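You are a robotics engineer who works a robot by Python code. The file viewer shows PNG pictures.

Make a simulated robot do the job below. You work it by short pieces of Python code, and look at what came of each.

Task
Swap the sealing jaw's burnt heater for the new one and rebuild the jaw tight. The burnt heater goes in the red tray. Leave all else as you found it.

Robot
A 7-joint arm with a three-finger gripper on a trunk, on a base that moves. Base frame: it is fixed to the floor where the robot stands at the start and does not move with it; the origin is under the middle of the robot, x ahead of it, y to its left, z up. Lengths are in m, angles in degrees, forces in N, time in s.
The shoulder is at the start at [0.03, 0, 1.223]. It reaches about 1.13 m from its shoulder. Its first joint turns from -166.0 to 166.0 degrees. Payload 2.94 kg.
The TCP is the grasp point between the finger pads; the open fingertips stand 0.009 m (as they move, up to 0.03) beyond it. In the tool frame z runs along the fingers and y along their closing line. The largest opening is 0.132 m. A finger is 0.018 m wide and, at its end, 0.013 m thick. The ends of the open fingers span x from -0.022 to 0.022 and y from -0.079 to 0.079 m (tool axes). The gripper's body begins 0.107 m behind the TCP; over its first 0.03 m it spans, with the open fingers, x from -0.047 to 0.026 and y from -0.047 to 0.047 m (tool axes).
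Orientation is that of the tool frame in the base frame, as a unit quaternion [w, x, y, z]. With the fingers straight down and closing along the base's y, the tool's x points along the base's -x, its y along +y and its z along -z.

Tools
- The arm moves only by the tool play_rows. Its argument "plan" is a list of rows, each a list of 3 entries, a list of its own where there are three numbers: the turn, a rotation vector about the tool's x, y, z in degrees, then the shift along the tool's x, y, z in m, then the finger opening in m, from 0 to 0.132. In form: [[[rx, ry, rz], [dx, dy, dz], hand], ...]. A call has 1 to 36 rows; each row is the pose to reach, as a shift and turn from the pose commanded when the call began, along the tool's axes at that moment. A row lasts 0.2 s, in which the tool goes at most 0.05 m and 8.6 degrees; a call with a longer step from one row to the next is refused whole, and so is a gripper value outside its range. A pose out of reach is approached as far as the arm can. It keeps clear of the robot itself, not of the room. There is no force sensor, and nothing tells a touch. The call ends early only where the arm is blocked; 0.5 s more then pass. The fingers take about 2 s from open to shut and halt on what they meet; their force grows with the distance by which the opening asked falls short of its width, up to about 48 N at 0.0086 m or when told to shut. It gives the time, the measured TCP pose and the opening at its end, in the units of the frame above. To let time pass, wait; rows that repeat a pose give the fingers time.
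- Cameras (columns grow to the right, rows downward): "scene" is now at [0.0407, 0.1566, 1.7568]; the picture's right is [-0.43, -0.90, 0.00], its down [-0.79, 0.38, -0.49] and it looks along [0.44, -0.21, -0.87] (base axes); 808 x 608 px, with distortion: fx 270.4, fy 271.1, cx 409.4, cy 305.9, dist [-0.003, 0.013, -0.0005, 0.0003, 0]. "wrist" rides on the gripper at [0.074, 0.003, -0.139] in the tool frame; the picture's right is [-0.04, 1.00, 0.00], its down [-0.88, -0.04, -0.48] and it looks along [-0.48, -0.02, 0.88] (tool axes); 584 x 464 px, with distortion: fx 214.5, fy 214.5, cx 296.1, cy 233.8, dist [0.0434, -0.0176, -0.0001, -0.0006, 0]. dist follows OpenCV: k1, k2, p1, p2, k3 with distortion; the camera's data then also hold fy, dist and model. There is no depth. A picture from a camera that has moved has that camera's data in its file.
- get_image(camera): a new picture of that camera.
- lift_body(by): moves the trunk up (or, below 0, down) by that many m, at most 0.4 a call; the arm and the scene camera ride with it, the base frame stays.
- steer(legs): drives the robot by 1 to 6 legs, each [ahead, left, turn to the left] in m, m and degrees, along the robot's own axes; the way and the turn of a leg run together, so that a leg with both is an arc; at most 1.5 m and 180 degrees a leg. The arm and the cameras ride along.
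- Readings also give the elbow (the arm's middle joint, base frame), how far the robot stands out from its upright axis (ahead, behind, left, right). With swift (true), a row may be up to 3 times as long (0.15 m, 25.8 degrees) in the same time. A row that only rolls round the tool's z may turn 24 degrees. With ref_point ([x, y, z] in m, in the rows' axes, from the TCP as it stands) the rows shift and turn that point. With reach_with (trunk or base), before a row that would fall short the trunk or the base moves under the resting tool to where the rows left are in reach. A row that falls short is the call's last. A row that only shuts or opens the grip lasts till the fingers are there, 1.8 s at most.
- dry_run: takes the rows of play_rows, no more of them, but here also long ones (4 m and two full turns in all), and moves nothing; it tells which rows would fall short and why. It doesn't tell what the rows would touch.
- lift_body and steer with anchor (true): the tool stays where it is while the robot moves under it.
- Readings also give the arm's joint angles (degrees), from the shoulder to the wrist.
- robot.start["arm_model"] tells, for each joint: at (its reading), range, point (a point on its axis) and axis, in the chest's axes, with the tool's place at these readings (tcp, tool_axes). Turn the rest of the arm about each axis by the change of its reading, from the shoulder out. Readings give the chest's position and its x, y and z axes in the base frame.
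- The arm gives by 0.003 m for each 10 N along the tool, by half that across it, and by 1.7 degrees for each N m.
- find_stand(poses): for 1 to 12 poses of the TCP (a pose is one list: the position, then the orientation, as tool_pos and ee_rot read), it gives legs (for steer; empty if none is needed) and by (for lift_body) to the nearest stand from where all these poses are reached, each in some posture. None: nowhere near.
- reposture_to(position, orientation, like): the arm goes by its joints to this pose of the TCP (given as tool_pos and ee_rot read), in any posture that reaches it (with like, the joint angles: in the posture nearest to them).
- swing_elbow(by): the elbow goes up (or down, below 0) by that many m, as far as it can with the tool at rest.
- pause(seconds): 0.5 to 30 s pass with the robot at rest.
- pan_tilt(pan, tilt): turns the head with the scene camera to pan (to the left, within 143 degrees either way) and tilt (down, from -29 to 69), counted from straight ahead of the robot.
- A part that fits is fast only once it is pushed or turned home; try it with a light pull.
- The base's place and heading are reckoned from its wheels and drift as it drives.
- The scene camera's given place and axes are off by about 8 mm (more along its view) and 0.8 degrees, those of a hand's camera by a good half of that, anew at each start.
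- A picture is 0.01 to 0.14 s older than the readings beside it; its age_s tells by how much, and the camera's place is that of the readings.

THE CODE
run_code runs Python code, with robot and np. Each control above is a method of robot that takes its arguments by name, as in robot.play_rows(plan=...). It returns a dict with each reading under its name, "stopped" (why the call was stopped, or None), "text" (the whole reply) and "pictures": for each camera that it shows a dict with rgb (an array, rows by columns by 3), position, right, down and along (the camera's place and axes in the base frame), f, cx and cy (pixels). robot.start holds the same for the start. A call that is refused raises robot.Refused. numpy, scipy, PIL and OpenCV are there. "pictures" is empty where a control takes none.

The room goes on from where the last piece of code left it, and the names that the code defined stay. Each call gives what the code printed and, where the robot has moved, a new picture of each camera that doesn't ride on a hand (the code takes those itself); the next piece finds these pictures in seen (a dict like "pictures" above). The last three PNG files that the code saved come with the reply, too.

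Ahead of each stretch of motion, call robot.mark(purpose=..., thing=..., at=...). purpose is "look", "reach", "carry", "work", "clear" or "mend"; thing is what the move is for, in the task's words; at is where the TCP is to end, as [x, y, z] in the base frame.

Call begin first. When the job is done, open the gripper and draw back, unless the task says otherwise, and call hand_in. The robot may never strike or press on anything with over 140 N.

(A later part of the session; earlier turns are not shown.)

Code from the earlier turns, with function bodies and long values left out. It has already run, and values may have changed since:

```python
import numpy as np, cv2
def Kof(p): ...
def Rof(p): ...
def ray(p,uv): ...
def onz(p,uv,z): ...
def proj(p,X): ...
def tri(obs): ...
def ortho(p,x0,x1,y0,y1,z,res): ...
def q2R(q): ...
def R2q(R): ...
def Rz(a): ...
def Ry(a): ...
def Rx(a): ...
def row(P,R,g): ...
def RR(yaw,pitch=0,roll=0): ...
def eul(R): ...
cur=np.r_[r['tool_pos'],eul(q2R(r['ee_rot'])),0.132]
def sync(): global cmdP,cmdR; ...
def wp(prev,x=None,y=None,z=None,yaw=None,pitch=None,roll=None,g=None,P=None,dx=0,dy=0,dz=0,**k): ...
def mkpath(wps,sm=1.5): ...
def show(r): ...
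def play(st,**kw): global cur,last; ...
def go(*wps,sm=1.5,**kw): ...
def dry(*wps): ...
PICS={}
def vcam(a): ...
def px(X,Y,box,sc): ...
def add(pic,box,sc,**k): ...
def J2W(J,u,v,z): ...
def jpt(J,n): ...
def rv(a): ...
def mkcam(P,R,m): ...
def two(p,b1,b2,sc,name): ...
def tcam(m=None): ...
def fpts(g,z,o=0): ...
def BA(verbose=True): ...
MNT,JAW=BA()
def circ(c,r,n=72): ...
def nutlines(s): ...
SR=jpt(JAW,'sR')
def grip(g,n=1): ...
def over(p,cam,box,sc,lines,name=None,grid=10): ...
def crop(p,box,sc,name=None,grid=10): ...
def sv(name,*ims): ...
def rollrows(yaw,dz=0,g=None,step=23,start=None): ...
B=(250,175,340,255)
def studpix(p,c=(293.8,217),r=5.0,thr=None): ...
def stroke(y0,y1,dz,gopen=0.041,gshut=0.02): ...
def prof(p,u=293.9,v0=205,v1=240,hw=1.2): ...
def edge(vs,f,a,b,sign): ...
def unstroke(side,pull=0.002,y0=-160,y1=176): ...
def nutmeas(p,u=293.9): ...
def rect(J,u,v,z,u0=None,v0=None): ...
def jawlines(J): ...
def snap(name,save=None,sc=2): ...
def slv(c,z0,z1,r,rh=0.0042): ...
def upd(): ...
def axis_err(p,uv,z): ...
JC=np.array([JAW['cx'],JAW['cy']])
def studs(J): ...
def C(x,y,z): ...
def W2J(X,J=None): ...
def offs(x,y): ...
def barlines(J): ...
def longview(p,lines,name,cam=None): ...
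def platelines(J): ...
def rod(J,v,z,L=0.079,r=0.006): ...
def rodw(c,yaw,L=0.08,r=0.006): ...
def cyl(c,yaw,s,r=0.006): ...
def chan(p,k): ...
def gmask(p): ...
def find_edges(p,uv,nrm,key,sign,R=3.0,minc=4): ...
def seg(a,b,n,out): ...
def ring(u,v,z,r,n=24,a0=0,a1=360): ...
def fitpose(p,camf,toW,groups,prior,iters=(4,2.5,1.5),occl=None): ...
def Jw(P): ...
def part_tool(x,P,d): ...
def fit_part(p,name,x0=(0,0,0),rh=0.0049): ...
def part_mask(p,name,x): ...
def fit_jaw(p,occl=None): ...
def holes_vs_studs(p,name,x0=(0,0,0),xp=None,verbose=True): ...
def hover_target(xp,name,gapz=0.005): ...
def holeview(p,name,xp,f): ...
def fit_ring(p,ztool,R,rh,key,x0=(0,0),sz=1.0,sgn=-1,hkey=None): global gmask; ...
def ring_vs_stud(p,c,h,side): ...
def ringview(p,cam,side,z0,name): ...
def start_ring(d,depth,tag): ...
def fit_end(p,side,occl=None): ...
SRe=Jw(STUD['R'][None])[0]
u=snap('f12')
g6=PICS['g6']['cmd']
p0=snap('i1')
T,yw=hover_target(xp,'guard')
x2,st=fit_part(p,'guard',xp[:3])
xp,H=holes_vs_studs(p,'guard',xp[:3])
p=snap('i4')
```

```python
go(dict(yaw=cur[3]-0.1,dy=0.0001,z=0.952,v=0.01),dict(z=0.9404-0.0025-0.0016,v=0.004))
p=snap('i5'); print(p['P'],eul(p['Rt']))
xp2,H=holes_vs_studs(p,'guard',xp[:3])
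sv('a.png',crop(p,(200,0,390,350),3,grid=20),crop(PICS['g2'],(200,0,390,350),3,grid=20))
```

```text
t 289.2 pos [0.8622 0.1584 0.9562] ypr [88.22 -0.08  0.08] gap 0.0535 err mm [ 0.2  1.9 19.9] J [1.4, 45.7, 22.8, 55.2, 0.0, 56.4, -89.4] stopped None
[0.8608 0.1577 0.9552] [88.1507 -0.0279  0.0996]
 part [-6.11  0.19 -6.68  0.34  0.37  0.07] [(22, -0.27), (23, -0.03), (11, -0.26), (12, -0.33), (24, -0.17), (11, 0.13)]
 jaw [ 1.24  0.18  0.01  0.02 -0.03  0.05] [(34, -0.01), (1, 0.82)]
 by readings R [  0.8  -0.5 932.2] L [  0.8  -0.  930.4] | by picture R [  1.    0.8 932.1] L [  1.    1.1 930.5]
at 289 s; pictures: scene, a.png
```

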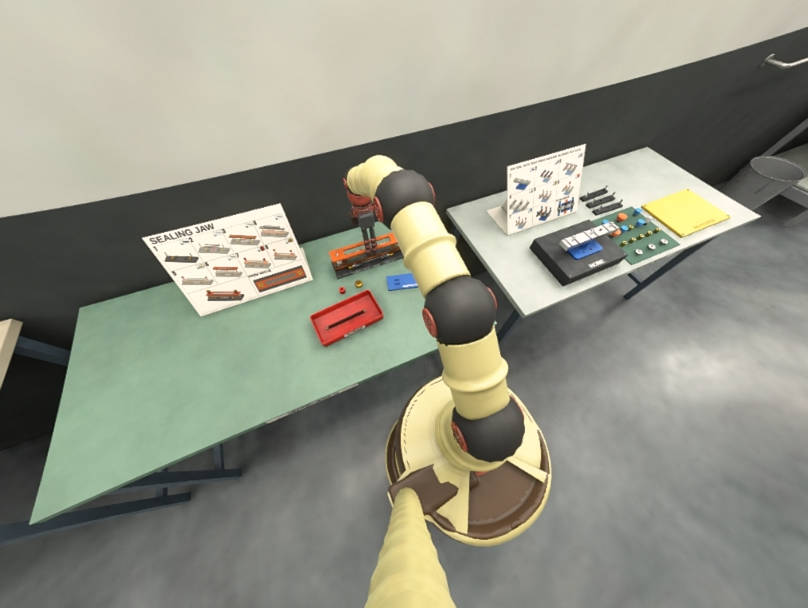

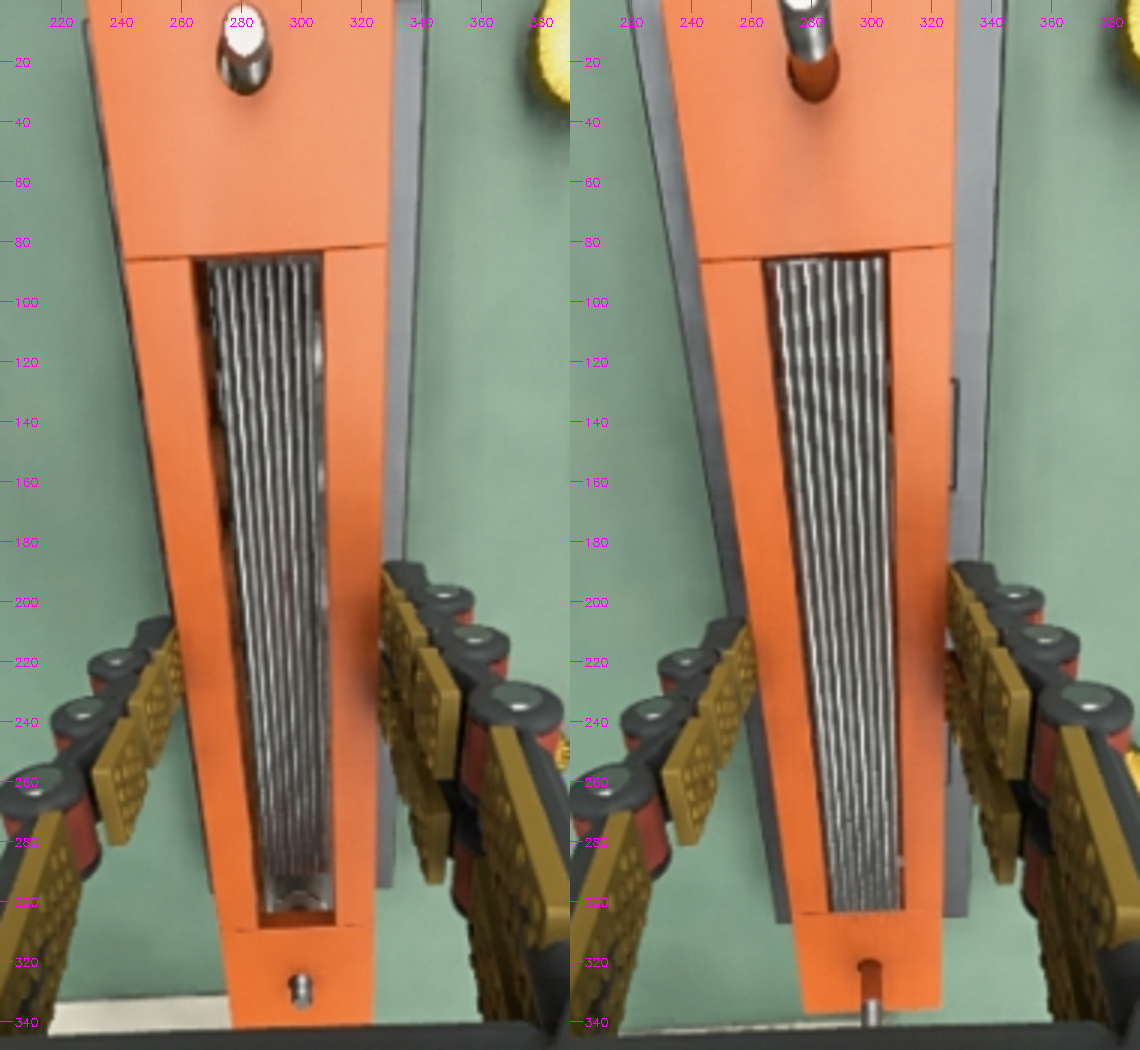

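```python
robot.mark(purpose='mend',thing='orange guard',at=[T[0],T[1],0.956])
go(dict(z=0.9535,v=0.008),sm=1)
q=snap('i6'); print(q['P'],eul(q['Rt']))
xp2,H=holes_vs_studs(q,'guard',xp2[:3])
sv('a.png',crop(p,(255,0,305,50),10),crop(p,(275,290,325,340),10),crop(q,(255,0,305,50),10),crop(q,(275,290,325,340),10))
sc=robot.get_image(camera='scene')['pictures']['scene']; crop(sc,(320,225,420,295),12,'b.png');
```

```text
t 290.5 pos [0.8616 0.1592 0.9558] ypr [88.54 -0.    0.16] gap 0.0537 err mm [-0.4  2.7  2.3] J [1.4, 43.8, 23.5, 56.9, 0.0, 55.6, -89.8] stopped None
[0.861  0.1588 0.9557] [88.4399 -0.0003  0.1856]
 part [-6.09 -0.02 -8.4   0.23  0.24  0.1 ] [(22, -0.08), (22, 0.03), (11, -0.0), (11, -0.23), (29, -0.28), (11, -0.08)]
 jaw [ 0.37 -0.26 -0.23 -0.01 -0.01  0.04] [(35, -0.02), (1, -0.41)]
 by readings R [  1.8   0.4 934. ] L [  1.8  -0.3 933. ] | by picture R [  1.6   0.8 933.8] L [  1.6  -0.  932.7]
at 290 s; pictures: scene, a.png, b.png
```

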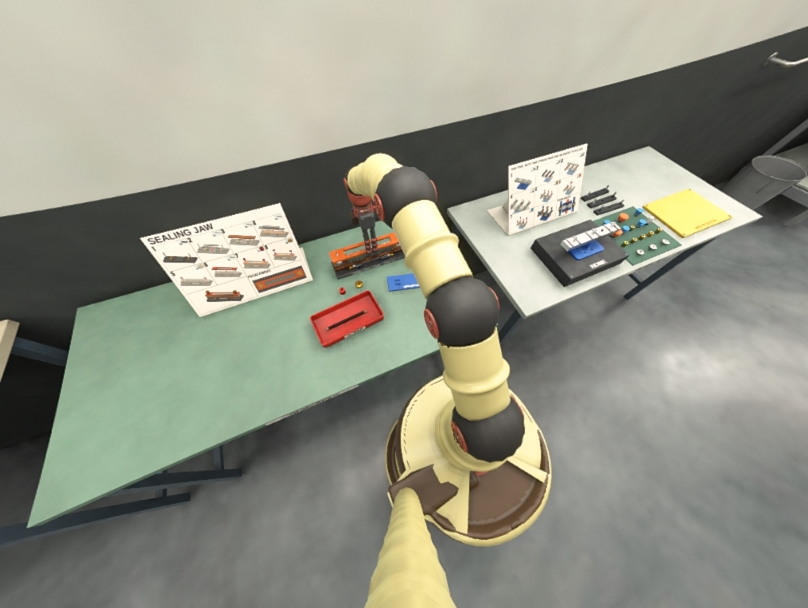

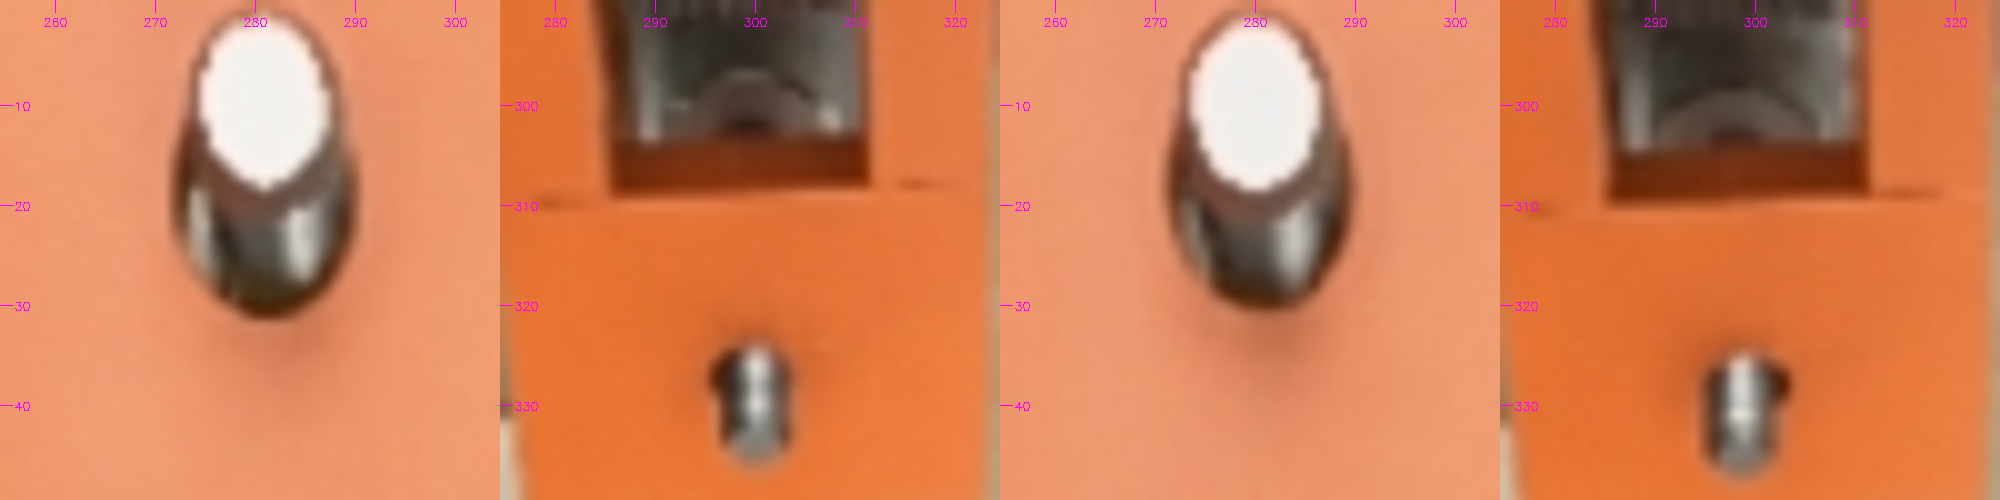

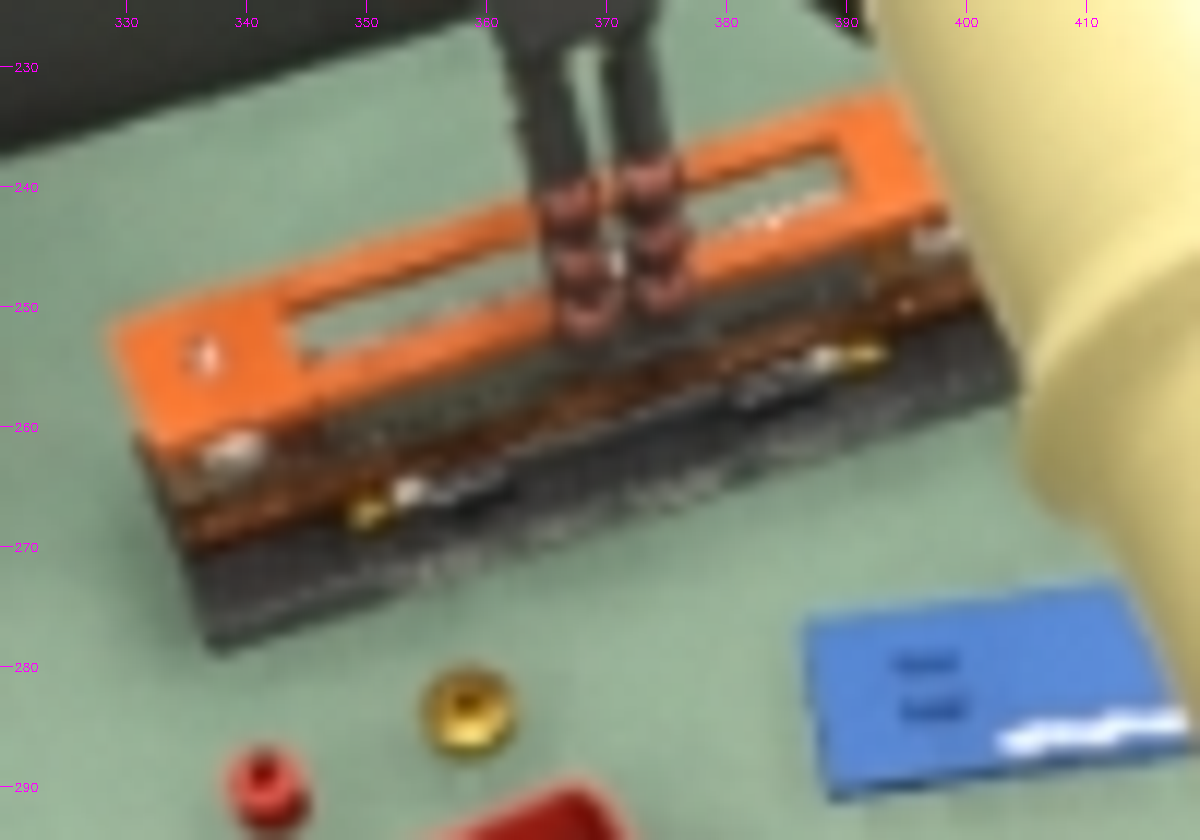

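```python
go(dict(dy=-0.0011,dx=-0.0002,n=1),dict(dz=-0.008,v=0.004),sm=1)
p=snap('i7'); print(p['P'],eul(p['Rt']),(p['P']-cur[:3])*1e3)
xp2,H=holes_vs_studs(p,'guard',xp2[:3])
sv('a.png',crop(p,(255,0,305,50),10),crop(p,(275,290,325,340),10),crop(p,(255,70,315,120),10))
```

```text
t 291.4 pos [0.8609 0.1575 0.95  ] ypr [88.38  0.73  0.09] gap 0.0537 err mm [-0.9  2.1  4.5] J [1.8, 44.2, 23.7, 56.8, 1.0, 55.1, -90.6] stopped None
[0.86   0.1569 0.9504] [88.3506  0.7686  0.1882] [-1.7082  1.5488  4.8958]
 part [-6.26 -0.03 -8.57  0.08 -0.53  0.13] [(22, 0.01), (22, 0.08), (10, -0.05), (11, -0.23), (24, -0.04), (12, -0.2)]
 jaw [ 0.37  0.22 -0.96  0.05 -0.   -0.02] [(26, -0.06), (34, -0.1), (1, 0.73)]
 by readings R [  0.5  -0.8 925.6] L [  0.5  -0.9 931.3] | by picture R [  0.8  -0.5 924.6] L [  0.7  -0.5 930.5]
at 291 s; pictures: scene, a.png
```

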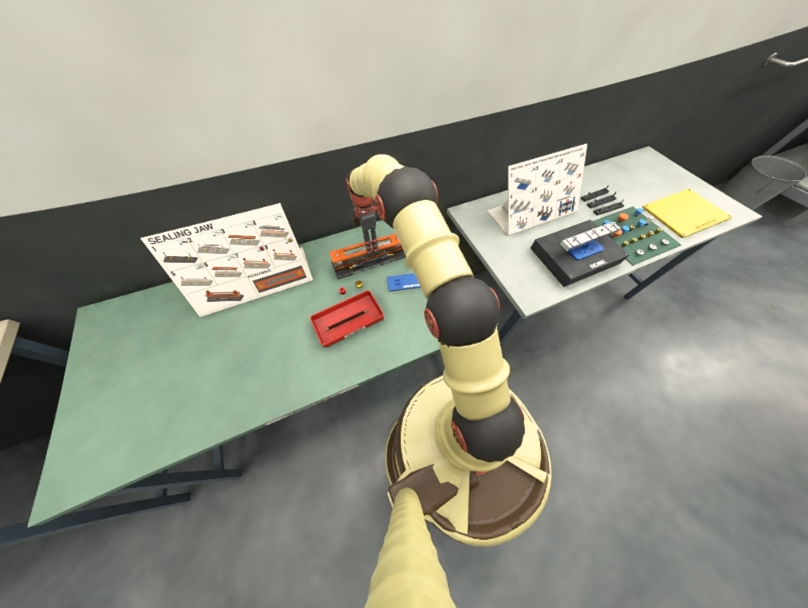

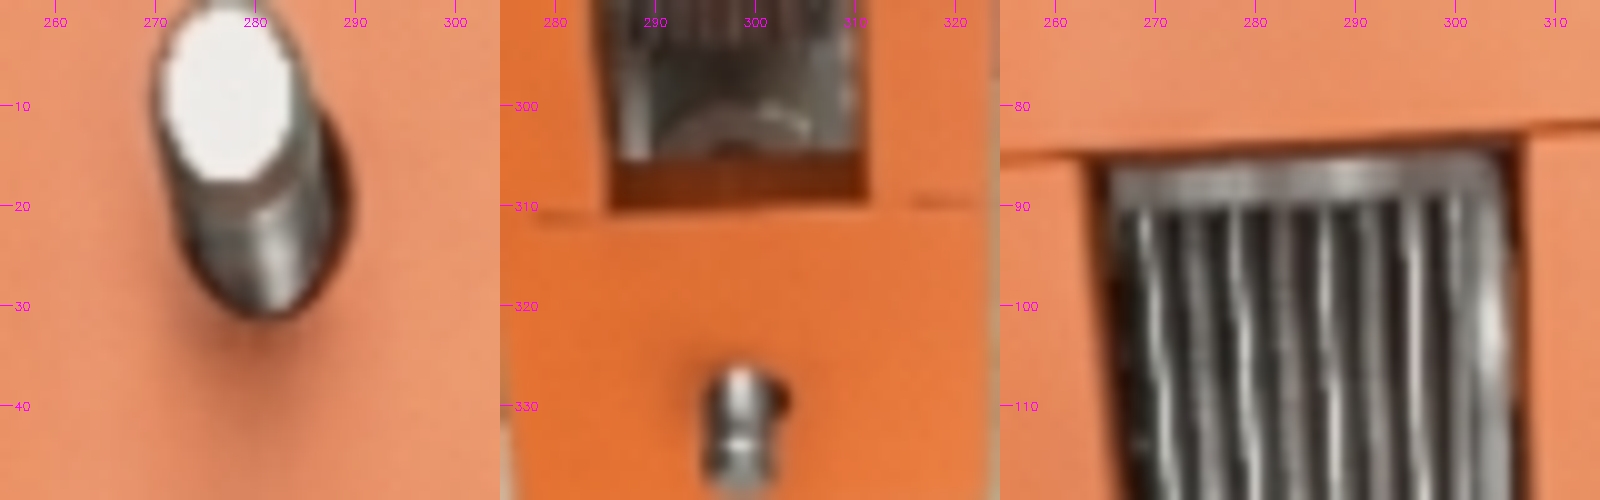

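```python
a=wp(cur,dz=0.004,dx=0.0004); b=wp(a,dz=0.001,dx=0.0005,yaw=a[3]-0.08); play([a,b,wp(b,dz=-0.002),wp(b,dz=-0.005),wp(b,dz=-0.007)])
p=snap('i8'); print(p['P'],eul(p['Rt']),(p['P']-cur[:3])*1e3)
xp2,H=holes_vs_studs(p,'guard',xp2[:3])
sv('a.png',crop(p,(255,0,305,50),10),crop(p,(275,290,325,340),10),crop(p,(255,70,315,120),10))
```

```text
t 292.8 pos [0.8598 0.157  0.9456] ypr [88.38 -0.    0.32] gap 0.0537 err mm [-2.9  1.6  2.1] J [1.5, 44.6, 23.7, 56.6, 0.0, 54.9, -89.9] stopped None
[0.8599 0.156  0.9455] [88.4024 -0.0011  0.3241] [-2.7164  0.6699  2.0129]
 part [-6.26 -0.   -8.57  0.04 -1.07  0.17] [(22, 0.03), (22, 0.09), (10, -0.21), (11, -0.33), (28, -0.01), (11, -0.01)]
 jaw [ 0.91  0.15 -1.58  0.04 -0.01  0.07] [(47, -0.09), (36, -0.1), (1, 1.15)]
 by readings R [ -0.6  -0.9 921.2] L [ -0.6  -1.1 925.8] | by picture R [ -0.4   0.1 919.5] L [ -0.4  -0.4 924.3]
at 293 s; pictures: scene, a.png
```

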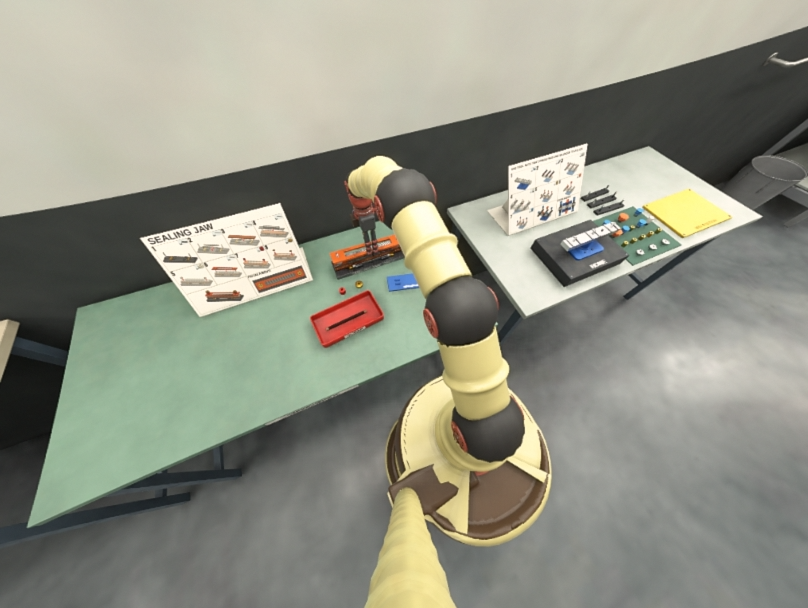

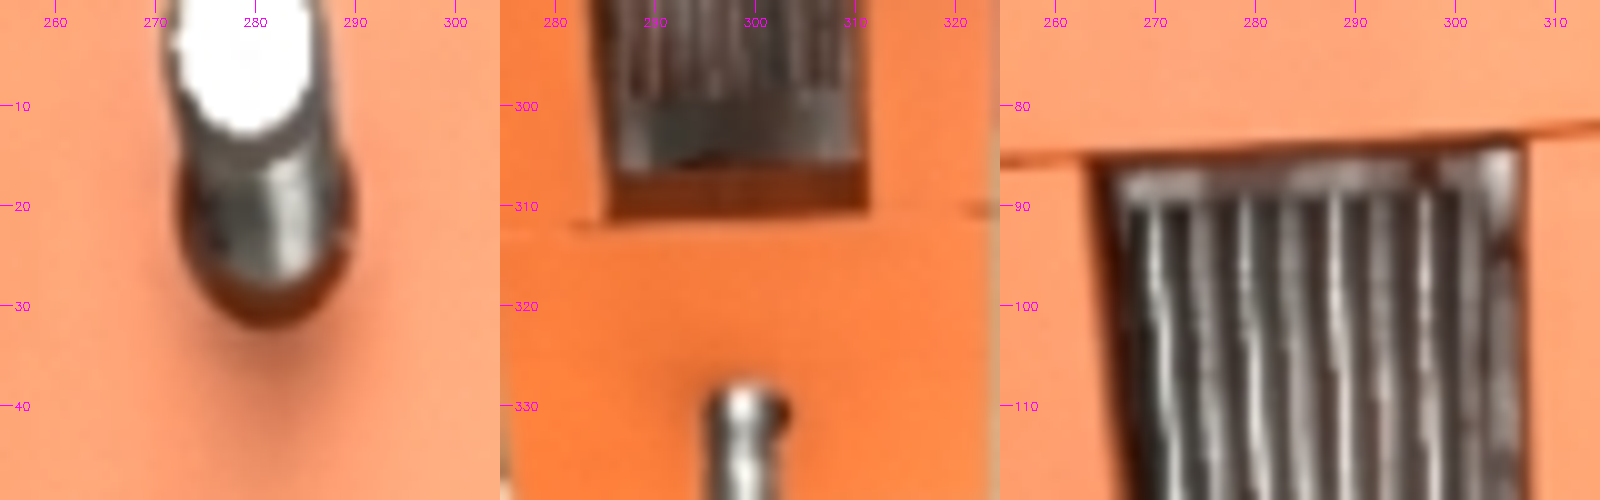

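```python
robot.mark(purpose='carry',thing='orange guard',at=[T[0],T[1],0.93])
go(dict(dy=0.0006,dx=0.0001,dz=-0.002,pitch=-1.0,yaw=cur[3]-0.08,n=1.5),dict(dz=-0.009,v=0.004),sm=1)
p=snap('i9'); ez=(p['P']-cur[:3])[2]; print(p['P'],eul(p['Rt']),ez)
xp2,H=holes_vs_studs(p,'guard',xp2[:3])
if ez<0.004 and abs(H[0,2]-H[1,2])<0.002:
    go(dict(dz=-(H[:,2].mean()-0.9071)-0.002,v=0.003),sm=1)
    p=snap('i10'); print(p['P'],eul(p['Rt']),(p['P']-cur[:3])[2])
    xp2,H=holes_vs_studs(p,'guard',xp2[:3])
sv('a.png',crop(p,(200,0,390,350),3,grid=20),crop(PICS['g2'],(200,0,390,350),3,grid=20))
```

```text
t 294.1 pos [0.8602 0.1565 0.9341] ypr [88.06 -0.81  0.15] gap 0.0537 err mm [-2.6  0.5  1.6] J [1.2, 45.3, 24.0, 56.5, -0.9, 53.9, -88.6] stopped None
[0.8599 0.1565 0.9346] [88.0318 -0.8053  0.0641] 0.0021022348942428826
 part [-6.25 -0.   -8.57  0.03 -1.11  0.16] [(22, 0.06), (22, 0.13), (10, -0.21), (10, -0.29), (29, -0.1), (11, 0.01)]
 jaw [ 1.24  0.7  -0.74  0.07 -0.01  0.02] [(49, -0.04), (32, -0.08), (3, 0.68)]
 by readings R [ -0.4  -1.6 911.8] L [ -0.4  -0.2 913.2] | by picture R [  0.4  -0.3 910.9] L [  0.4   1.  912.6]
t 295.2 pos [0.8603 0.157  0.9299] ypr [88.06 -1.54  0.05] gap 0.0537 err mm [-2.5  1.   4.1] J [0.9, 45.8, 24.0, 56.2, -1.8, 53.8, -87.8] stopped None
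[0.8596 0.1571 0.9305] [87.9963 -1.484   0.1179] 0.004608539984863214
 part [-6.22  0.03 -8.5  -0.   -0.96  0.1 ] [(22, 0.11), (22, 0.1), (10, -0.26), (11, -0.24), (28, -0.16), (12, 0.09)]
 jaw [ 1.51  0.46 -0.89  0.05 -0.02  0.01] [(49, -0.03), (33, -0.05), (2, 0.37)]
 by readings R [ -0.1  -2.  909.4] L [ -0.1  -0.7 907. ] | by picture R [  0.4  -0.5 908.4] L [  0.4   0.8 906.3]
at 295 s; pictures: scene, a.png
```

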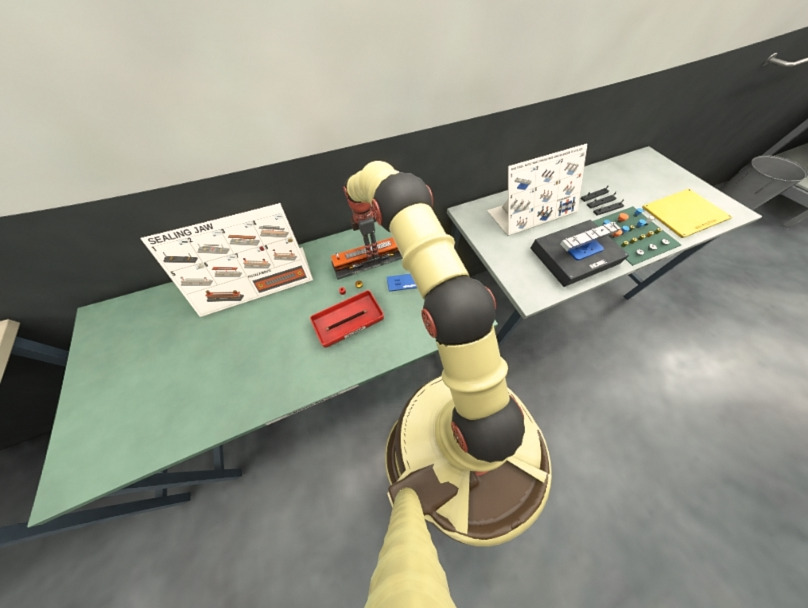

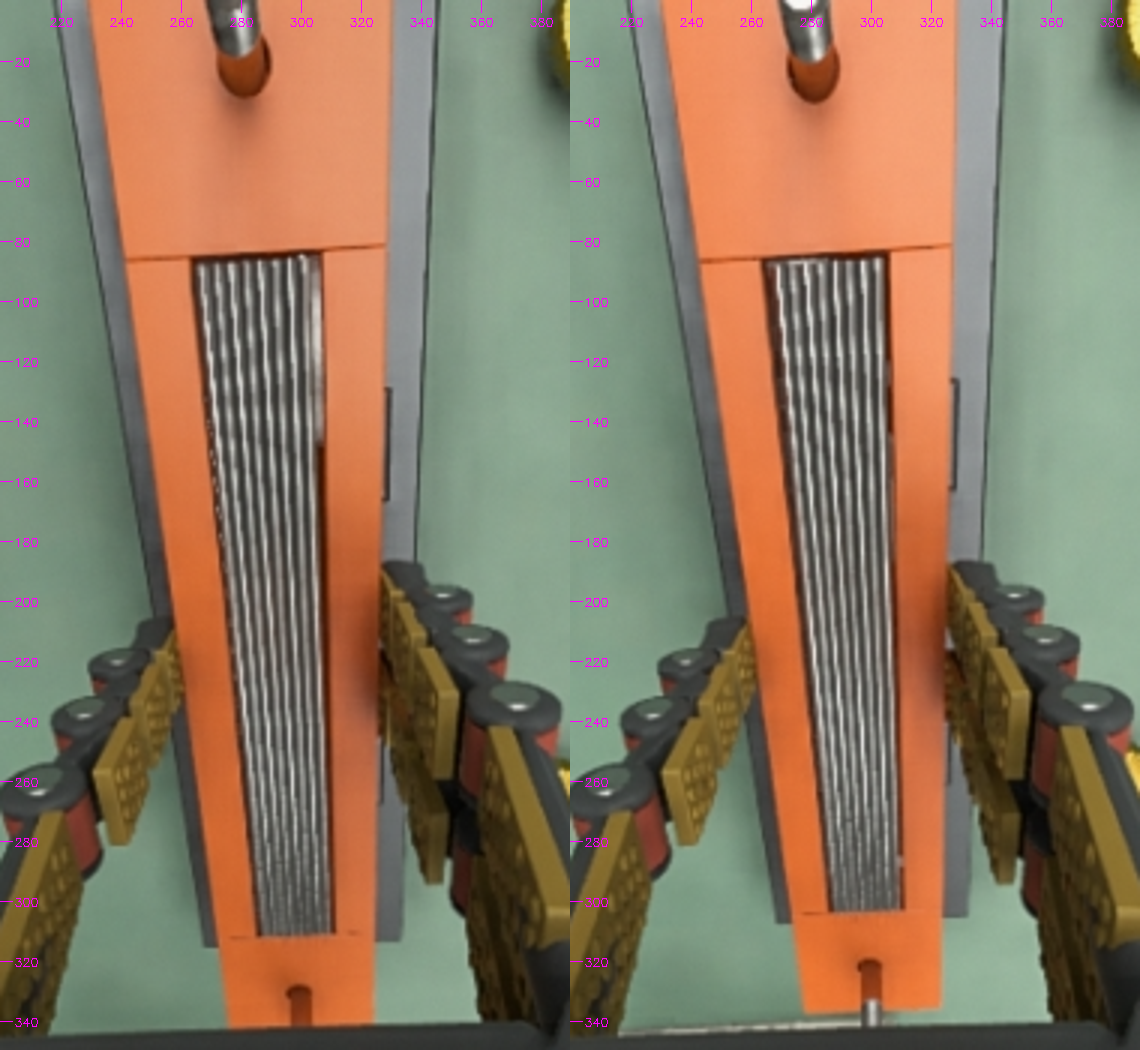

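```python
a=wp(cur,dz=0.001,yaw=cur[3]+0.15); play([a,a,wp(a,g=0.068)])
q=snap('i11'); xq,H=holes_vs_studs(q,'guard',xp2[:3])
robot.mark(purpose='clear',thing='orange guard',at=[*JC,0.965])
g1=PICS['g1']['cmd']
go(dict(dz=0.012,v=0.012),dict(P=list(g1[:6]),g=0.069,v=0.02))
p=snap('i12'); print(p['P'],PICS['g1']['P'])
holes_vs_studs(p,'guard',(0,0,26)); holes_vs_studs(PICS['g1'],'guard',(0,0,26))
sv('a.png',crop(p,(220,0,350,130),6),crop(PICS['g1'],(220,0,350,130),6)); sv('b.png',crop(p,(260,255,340,335),9),crop(PICS['g1'],(260,255,340,335),9))
```

```text
t 296.3 pos [0.8606 0.1576 0.9297] ypr [88.38 -1.13 -0.02] gap 0.0676 err mm [-2.2  1.6  2.9] J [1.0, 45.6, 24.1, 56.4, -1.3, 53.5, -88.7] stopped None
 part [-5.86  0.03 -9.73  0.1  -0.75  0.2 ] [(25, 0.02), (25, 0.06), (10, -0.17), (11, -0.23), (28, -0.11), (12, -0.13)]
 jaw [ 0.85  0.57 -1.38  0.03 -0.01  0.09] [(52, -0.07), (43, -0.1), (3, 0.25)]
 by readings R [  0.3  -0.6 909.3] L [  0.3  -0.6 907.8] | by picture R [  1.    0.4 907.8] L [  0.9   0.1 906.5]
t 298.0 pos [0.8601 0.1637 0.9654] ypr [88.22  0.24  0.41] gap 0.0687 err mm [-1.9  1.7  3. ] J [1.0, 43.3, 23.2, 57.1, 0.3, 56.4, -89.3] stopped None
[0.8595 0.1634 0.9654] [0.8604 0.1628 0.9649]
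 part [ 0.27 -1.33 26.54  0.19  0.48 -0.06] [(25, -0.06), (25, -0.03), (12, -0.02), (12, -0.06), (11, 0.0), (26, -0.17), (12, -0.2)]
 jaw [ 0.91  0.86 -2.    0.07 -0.01  0.01] [(60, -0.11), (57, -0.13), (4, 0.31)]
 by readings R [  0.2  -0.4 908.8] L [  0.2  -0.6 907.6] | by picture R [  1.2   0.5 906.6] L [  1.2   0.3 905.8]
 part [-0.56 -0.38 25.12  0.13  0.54 -0.09] [(25, -0.07), (25, -0.05), (12, -0.04), (12, -0.27), (11, 0.01), (27, -0.08), (12, -0.18)]
 jaw [ 0.53  0.74 -2.57  0.08 -0.01  0.04] [(60, -0.12), (46, -0.23), (4, 0.22)]
 by readings R [  0.4  -0.6 910. ] L [  0.4  -0.  908.4] | by picture R [  1.2   0.  907.3] L [  1.2   0.4 906. ]
at 298 s; pictures: scene, a.png, b.png
```

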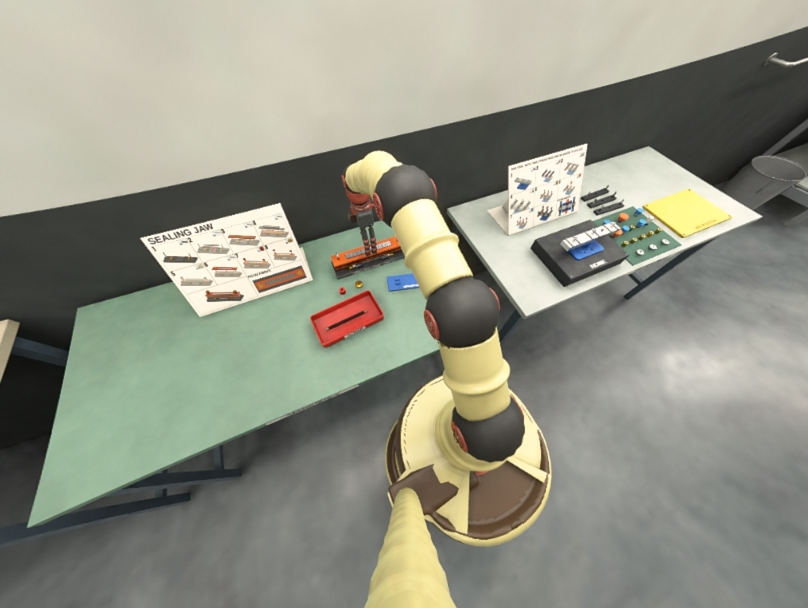

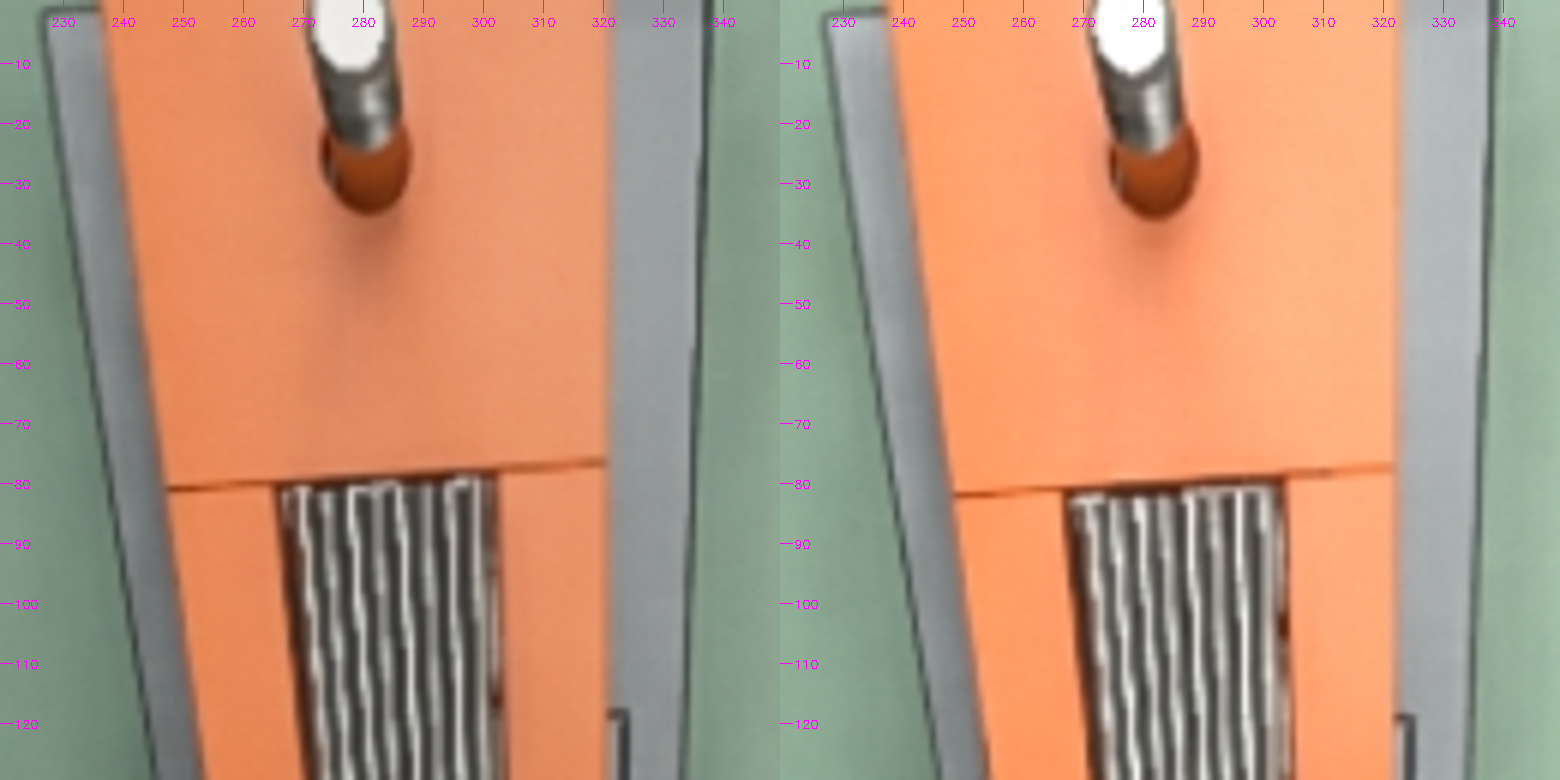

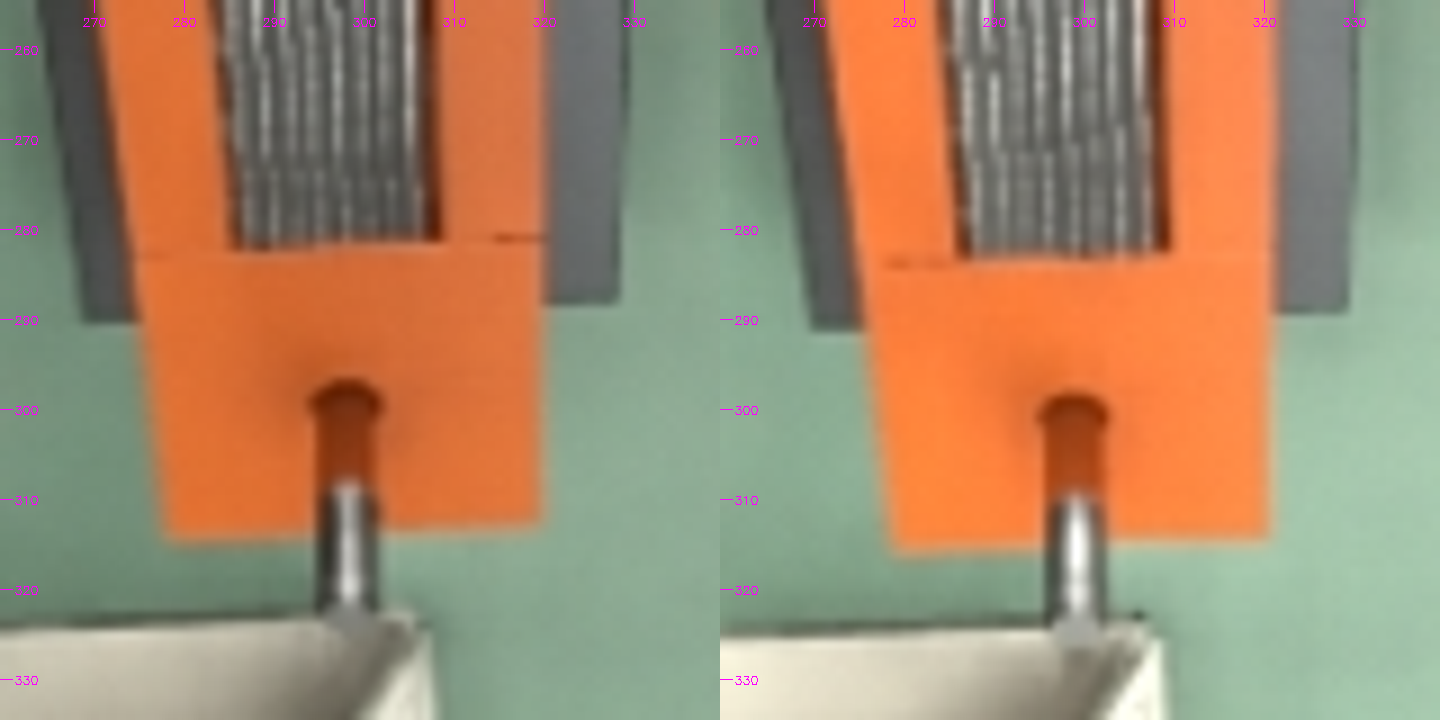

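```python
s5=PICS['sr4']['cmd']
robot.mark(purpose='reach',thing='right red sleeve',at=list(PICS['sr4']['P']))
go(dict(P=C(0.835,0.13,0.985),g=0.06,v=0.03),dict(P=[s5[0]+0.008,s5[1]+0.03,0.965],yaw=s5[3],g=0.038),dict(P=[s5[0],s5[1],0.935]),dict(P=[s5[0],s5[1],0.908],v=0.02))
p=snap('m1'); print(p['P'])
c,st=fit_ring(p,p['P'][2]-0.8668,0.0117,0.0044,'rg',hkey='r'); print(c,st)
a=crop(p,B,6)
assert np.hypot(*c[:2])<0.004
d=p['Rt']@(c-[0,0,0.0152])
go(dict(dx=d[0]*0.7,dy=d[1]*0.7,dz=d[2],v=0.012))
grip(0.016)
p=snap('m2'); c,st=fit_ring(p,0.0152,0.0117,0.0044,'rg',hkey='r'); print(c,st,p['P'])
b=crop(p,B,6)
robot.mark(purpose='carry',thing='right red sleeve',at=[SR[0],SR[1],0.9495])
zh=JAW['sz']+0.004+c[2]+0.0195
t=SRe-RR(88.2)@np.r_[c[:2],0]+[-0.0003,-0.0008,0]
go(dict(dz=0.04,v=0.025),dict(P=C(0.80,-0.018,0.992),v=0.04),dict(P=C(t[0],t[1],1.002),v=0.035),dict(P=C(t[0],t[1],zh),v=0.008))
p=snap('m3'); c,st=fit_ring(p,c[2],0.0117,0.0044,'rg',x0=c[:2]*1e3,hkey='r'); print(st); d,cam=ring_vs_stud(p,c,0.0195,'R'); ringview(p,cam,'R',0.9151,'a.png'); sv('b.png',a,b)
```

```text
t 300.9 pos [ 0.767  -0.0499  0.9102] ypr [88.06  0.08  0.08] gap 0.0385 err mm [-1.4  0.5  2.2] J [19.1, 38.3, 29.7, 65.9, 0.3, 45.9, -107.5] stopped None
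[ 0.767  -0.0504  0.9099]
[-0.0002 -0.0004  0.0434] [(20, -0.02), (32, 0.15)]
t 302.0 pos [ 0.7691 -0.0479  0.8811] ypr [88.05  0.16  0.16] gap 0.0385 err mm [0.5 2.3 1.3] J [19.0, 40.8, 30.2, 64.8, 0.3, 44.1, -107.4] stopped None
t 303.2 pos [ 0.7693 -0.0492  0.882 ] ypr [88.05  0.16  0.16] gap 0.0219 err mm [0.7 1.  2.2] J [19.0, 40.7, 30.2, 64.9, 0.4, 44.1, -107.4] stopped None
[0.0006 0.     0.0154] [(20, -0.03), (32, 0.09)] [ 0.7678 -0.0497  0.8817]
t 306.2 pos [0.8567 0.0357 0.9887] ypr [88.05  0.16  0.16] gap 0.0219 err mm [-1.1 -1.2  3. ] J [10.7, 43.7, 21.4, 55.7, 0.3, 59.1, -99.1] stopped None
[(20, 0.02), (32, 0.09)]
 ring [ 0.3 -0.  16. ] vs stud: readings [-0.7 -2.   3. ] picture [-0.9 -0.9  2.5] [(26, -0.09), (7, -0.59), (40, -0.0)]
at 306 s; pictures: scene, a.png, b.png
```

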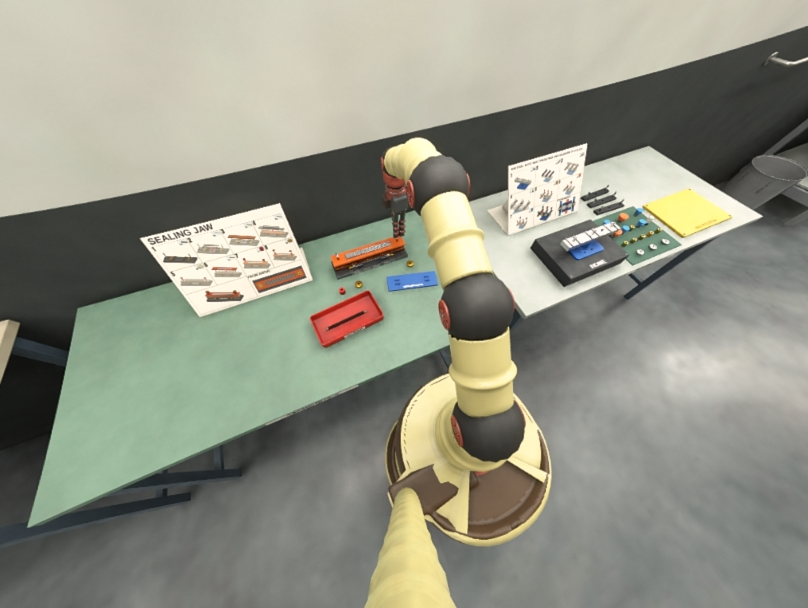

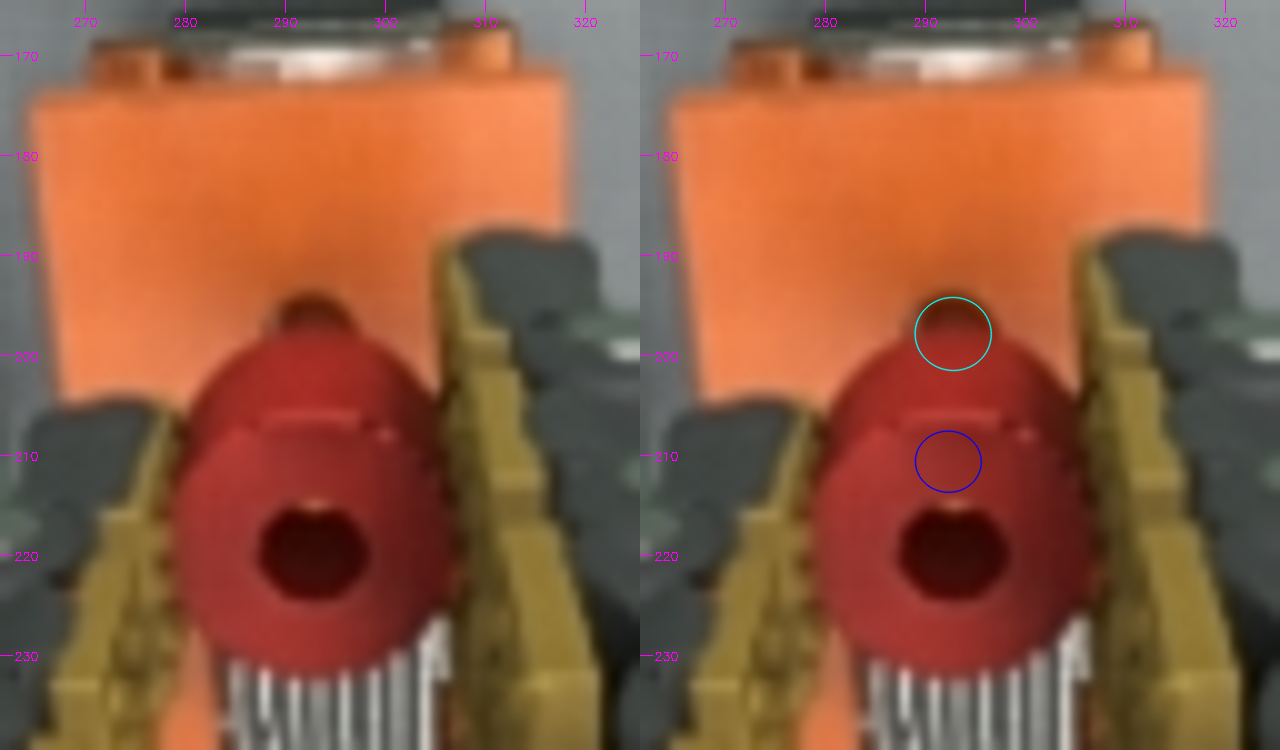

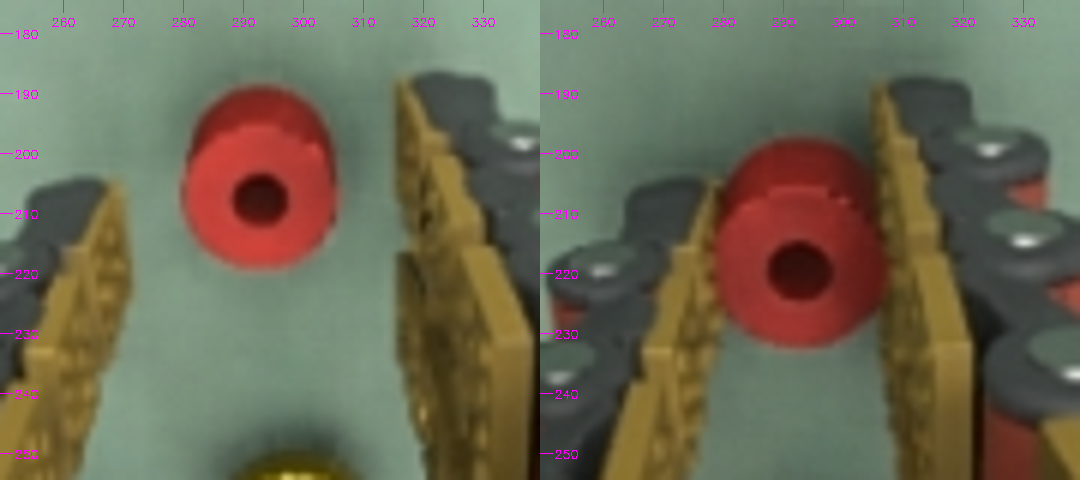

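```python
def lower_ring(d,zb,c,h,tag,levels):
    "zb: present height of the ring's underside"
    p,ez=start_ring(np.r_[d[:2],zb-JAW['sz']],0.006,tag+'a'); zb=JAW['sz']-0.006; ims=[crop(p,(262,185,326,250),8)]
    for k,z in enumerate(levels):
        if ez>0.0046: print('caught'); break
        go(dict(dz=z-zb,v=0.007),sm=1); zb=z
        p=snap(tag+'b%d'%k); ez=(p['P']-cur[:3])[2]; print(' underside asked',z,'z error',round(ez*1e3,1)); ims.append(crop(p,(262,185,326,250),8))
    sv('a.png',*ims); return p,ez
zb=cur[2]+0.0026-(c[2]+0.0193)
p,ez=lower_ring(np.array([-0.0003,-0.0008]),zb,c,0.0195,'m4',[0.9255,0.9138])
print(p['P'],PICS['sr2']['P'])
```

```text
t 307.6 pos [0.8582 0.038  0.9805] ypr [88.05  0.16  0.16] gap 0.0219 err mm [0.1 0.3 4.2] J [10.6, 44.4, 21.5, 55.4, 0.4, 58.7, -98.9] stopped None
 z error 4.2
t 308.6 pos [0.8578 0.0384 0.964 ] ypr [88.05  0.16  0.16] gap 0.0219 err mm [-0.3  0.7  5.8] J [10.6, 45.4, 21.9, 55.1, 0.4, 57.4, -99.0] stopped None
 underside asked 0.9255 z error 5.5
caught
[0.8571 0.0385 0.9637] [0.8573 0.0385 0.9492]
at 309 s; pictures: scene, a.png
```

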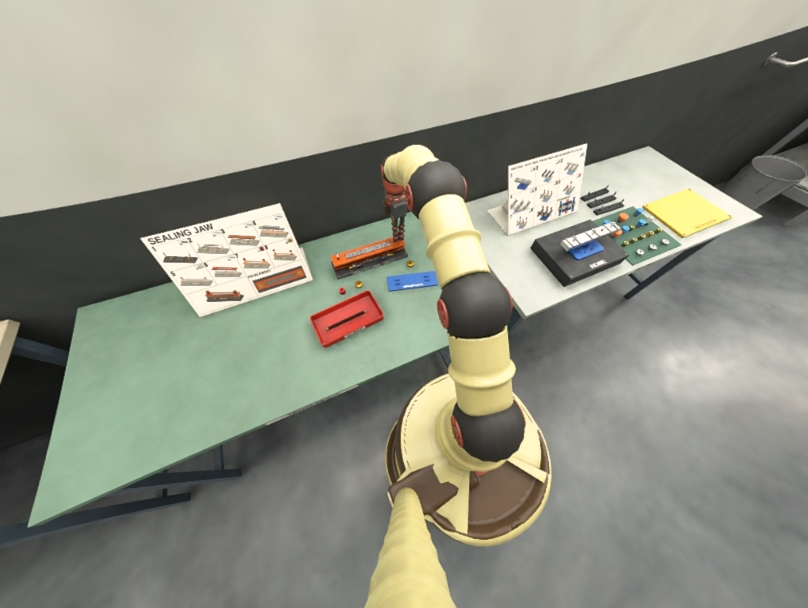

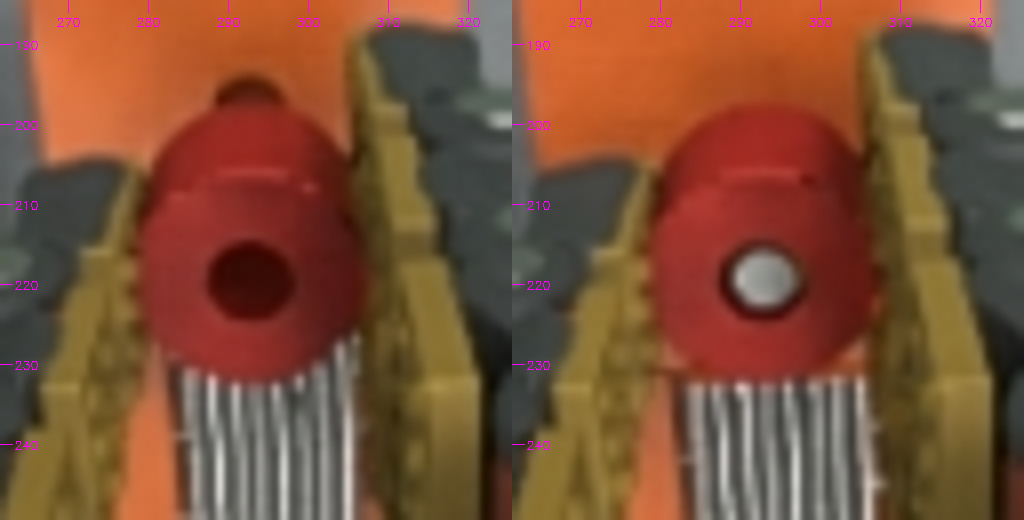

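```python
def nudge(dx,dy,up=0.0025,down=0.0035,tag='nd'):
    a=wp(cur,dz=up,dx=dx*0.5,dy=dy*0.5); b=wp(a,dx=dx*0.5,dy=dy*0.5); play([a,b,wp(b,dz=-down*0.5),wp(b,dz=-down)])
    p=snap(tag); ez=(p['P']-cur[:3])[2]; print(' z error',round(ez*1e3,1),p['P']); return p,ez
robot.mark(purpose='mend',thing='right red sleeve',at=[SR[0],SR[1],0.9495])
p,ez=nudge(-0.0003,-0.0006,tag='m5')
crop(p,(272,195,316,240),14,'a.png');
```

```text
t 309.6 pos [0.8575 0.0387 0.9624] ypr [88.22  0.32  0.01] gap 0.0219 err mm [-0.3  1.6  5.2] J [10.6, 45.3, 22.1, 55.4, 0.6, 57.0, -99.1] stopped None
 z error 5.1 [0.8564 0.0384 0.9623]
at 310 s; pictures: scene, a.png
```

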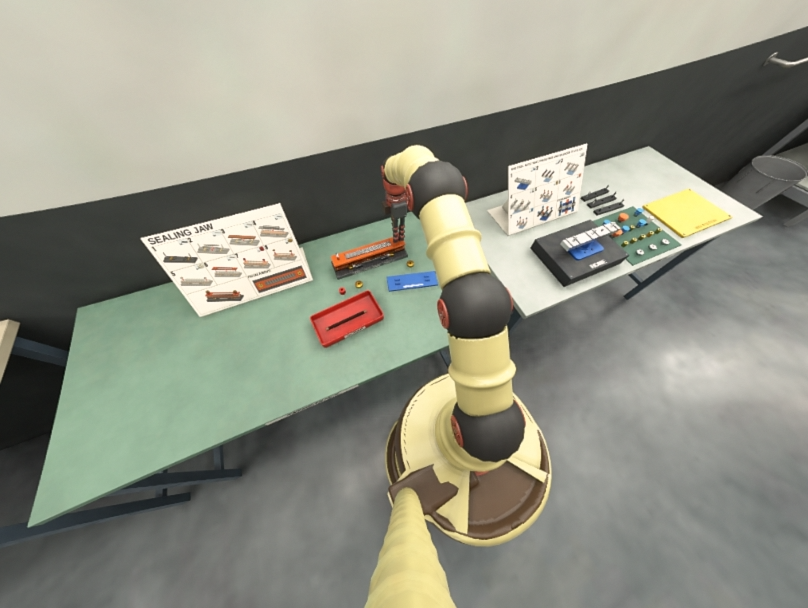

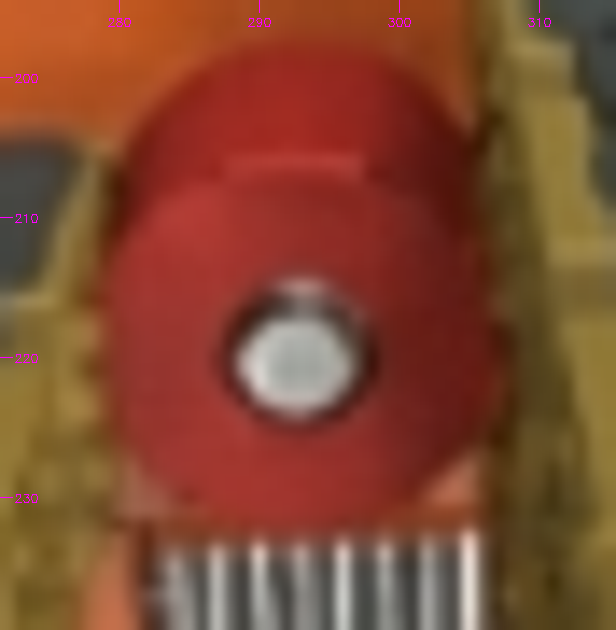

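```python
go(dict(dz=-0.004,v=0.003),sm=1)
p=snap('m6'); ez=(p['P']-cur[:3])[2]; print(p['P'],ez)
crop(p,(272,195,316,240),14,'a.png');
```

```text
t 310.5 pos [0.8564 0.0396 0.9565] ypr [88.22  0.32  0.17] gap 0.0219 err mm [-1.4  2.5  3.3] J [10.6, 45.7, 22.2, 55.2, 0.5, 56.8, -99.1] stopped None
[0.8561 0.0388 0.9567] 0.0034284561512853973
at 311 s; pictures: scene, a.png
```

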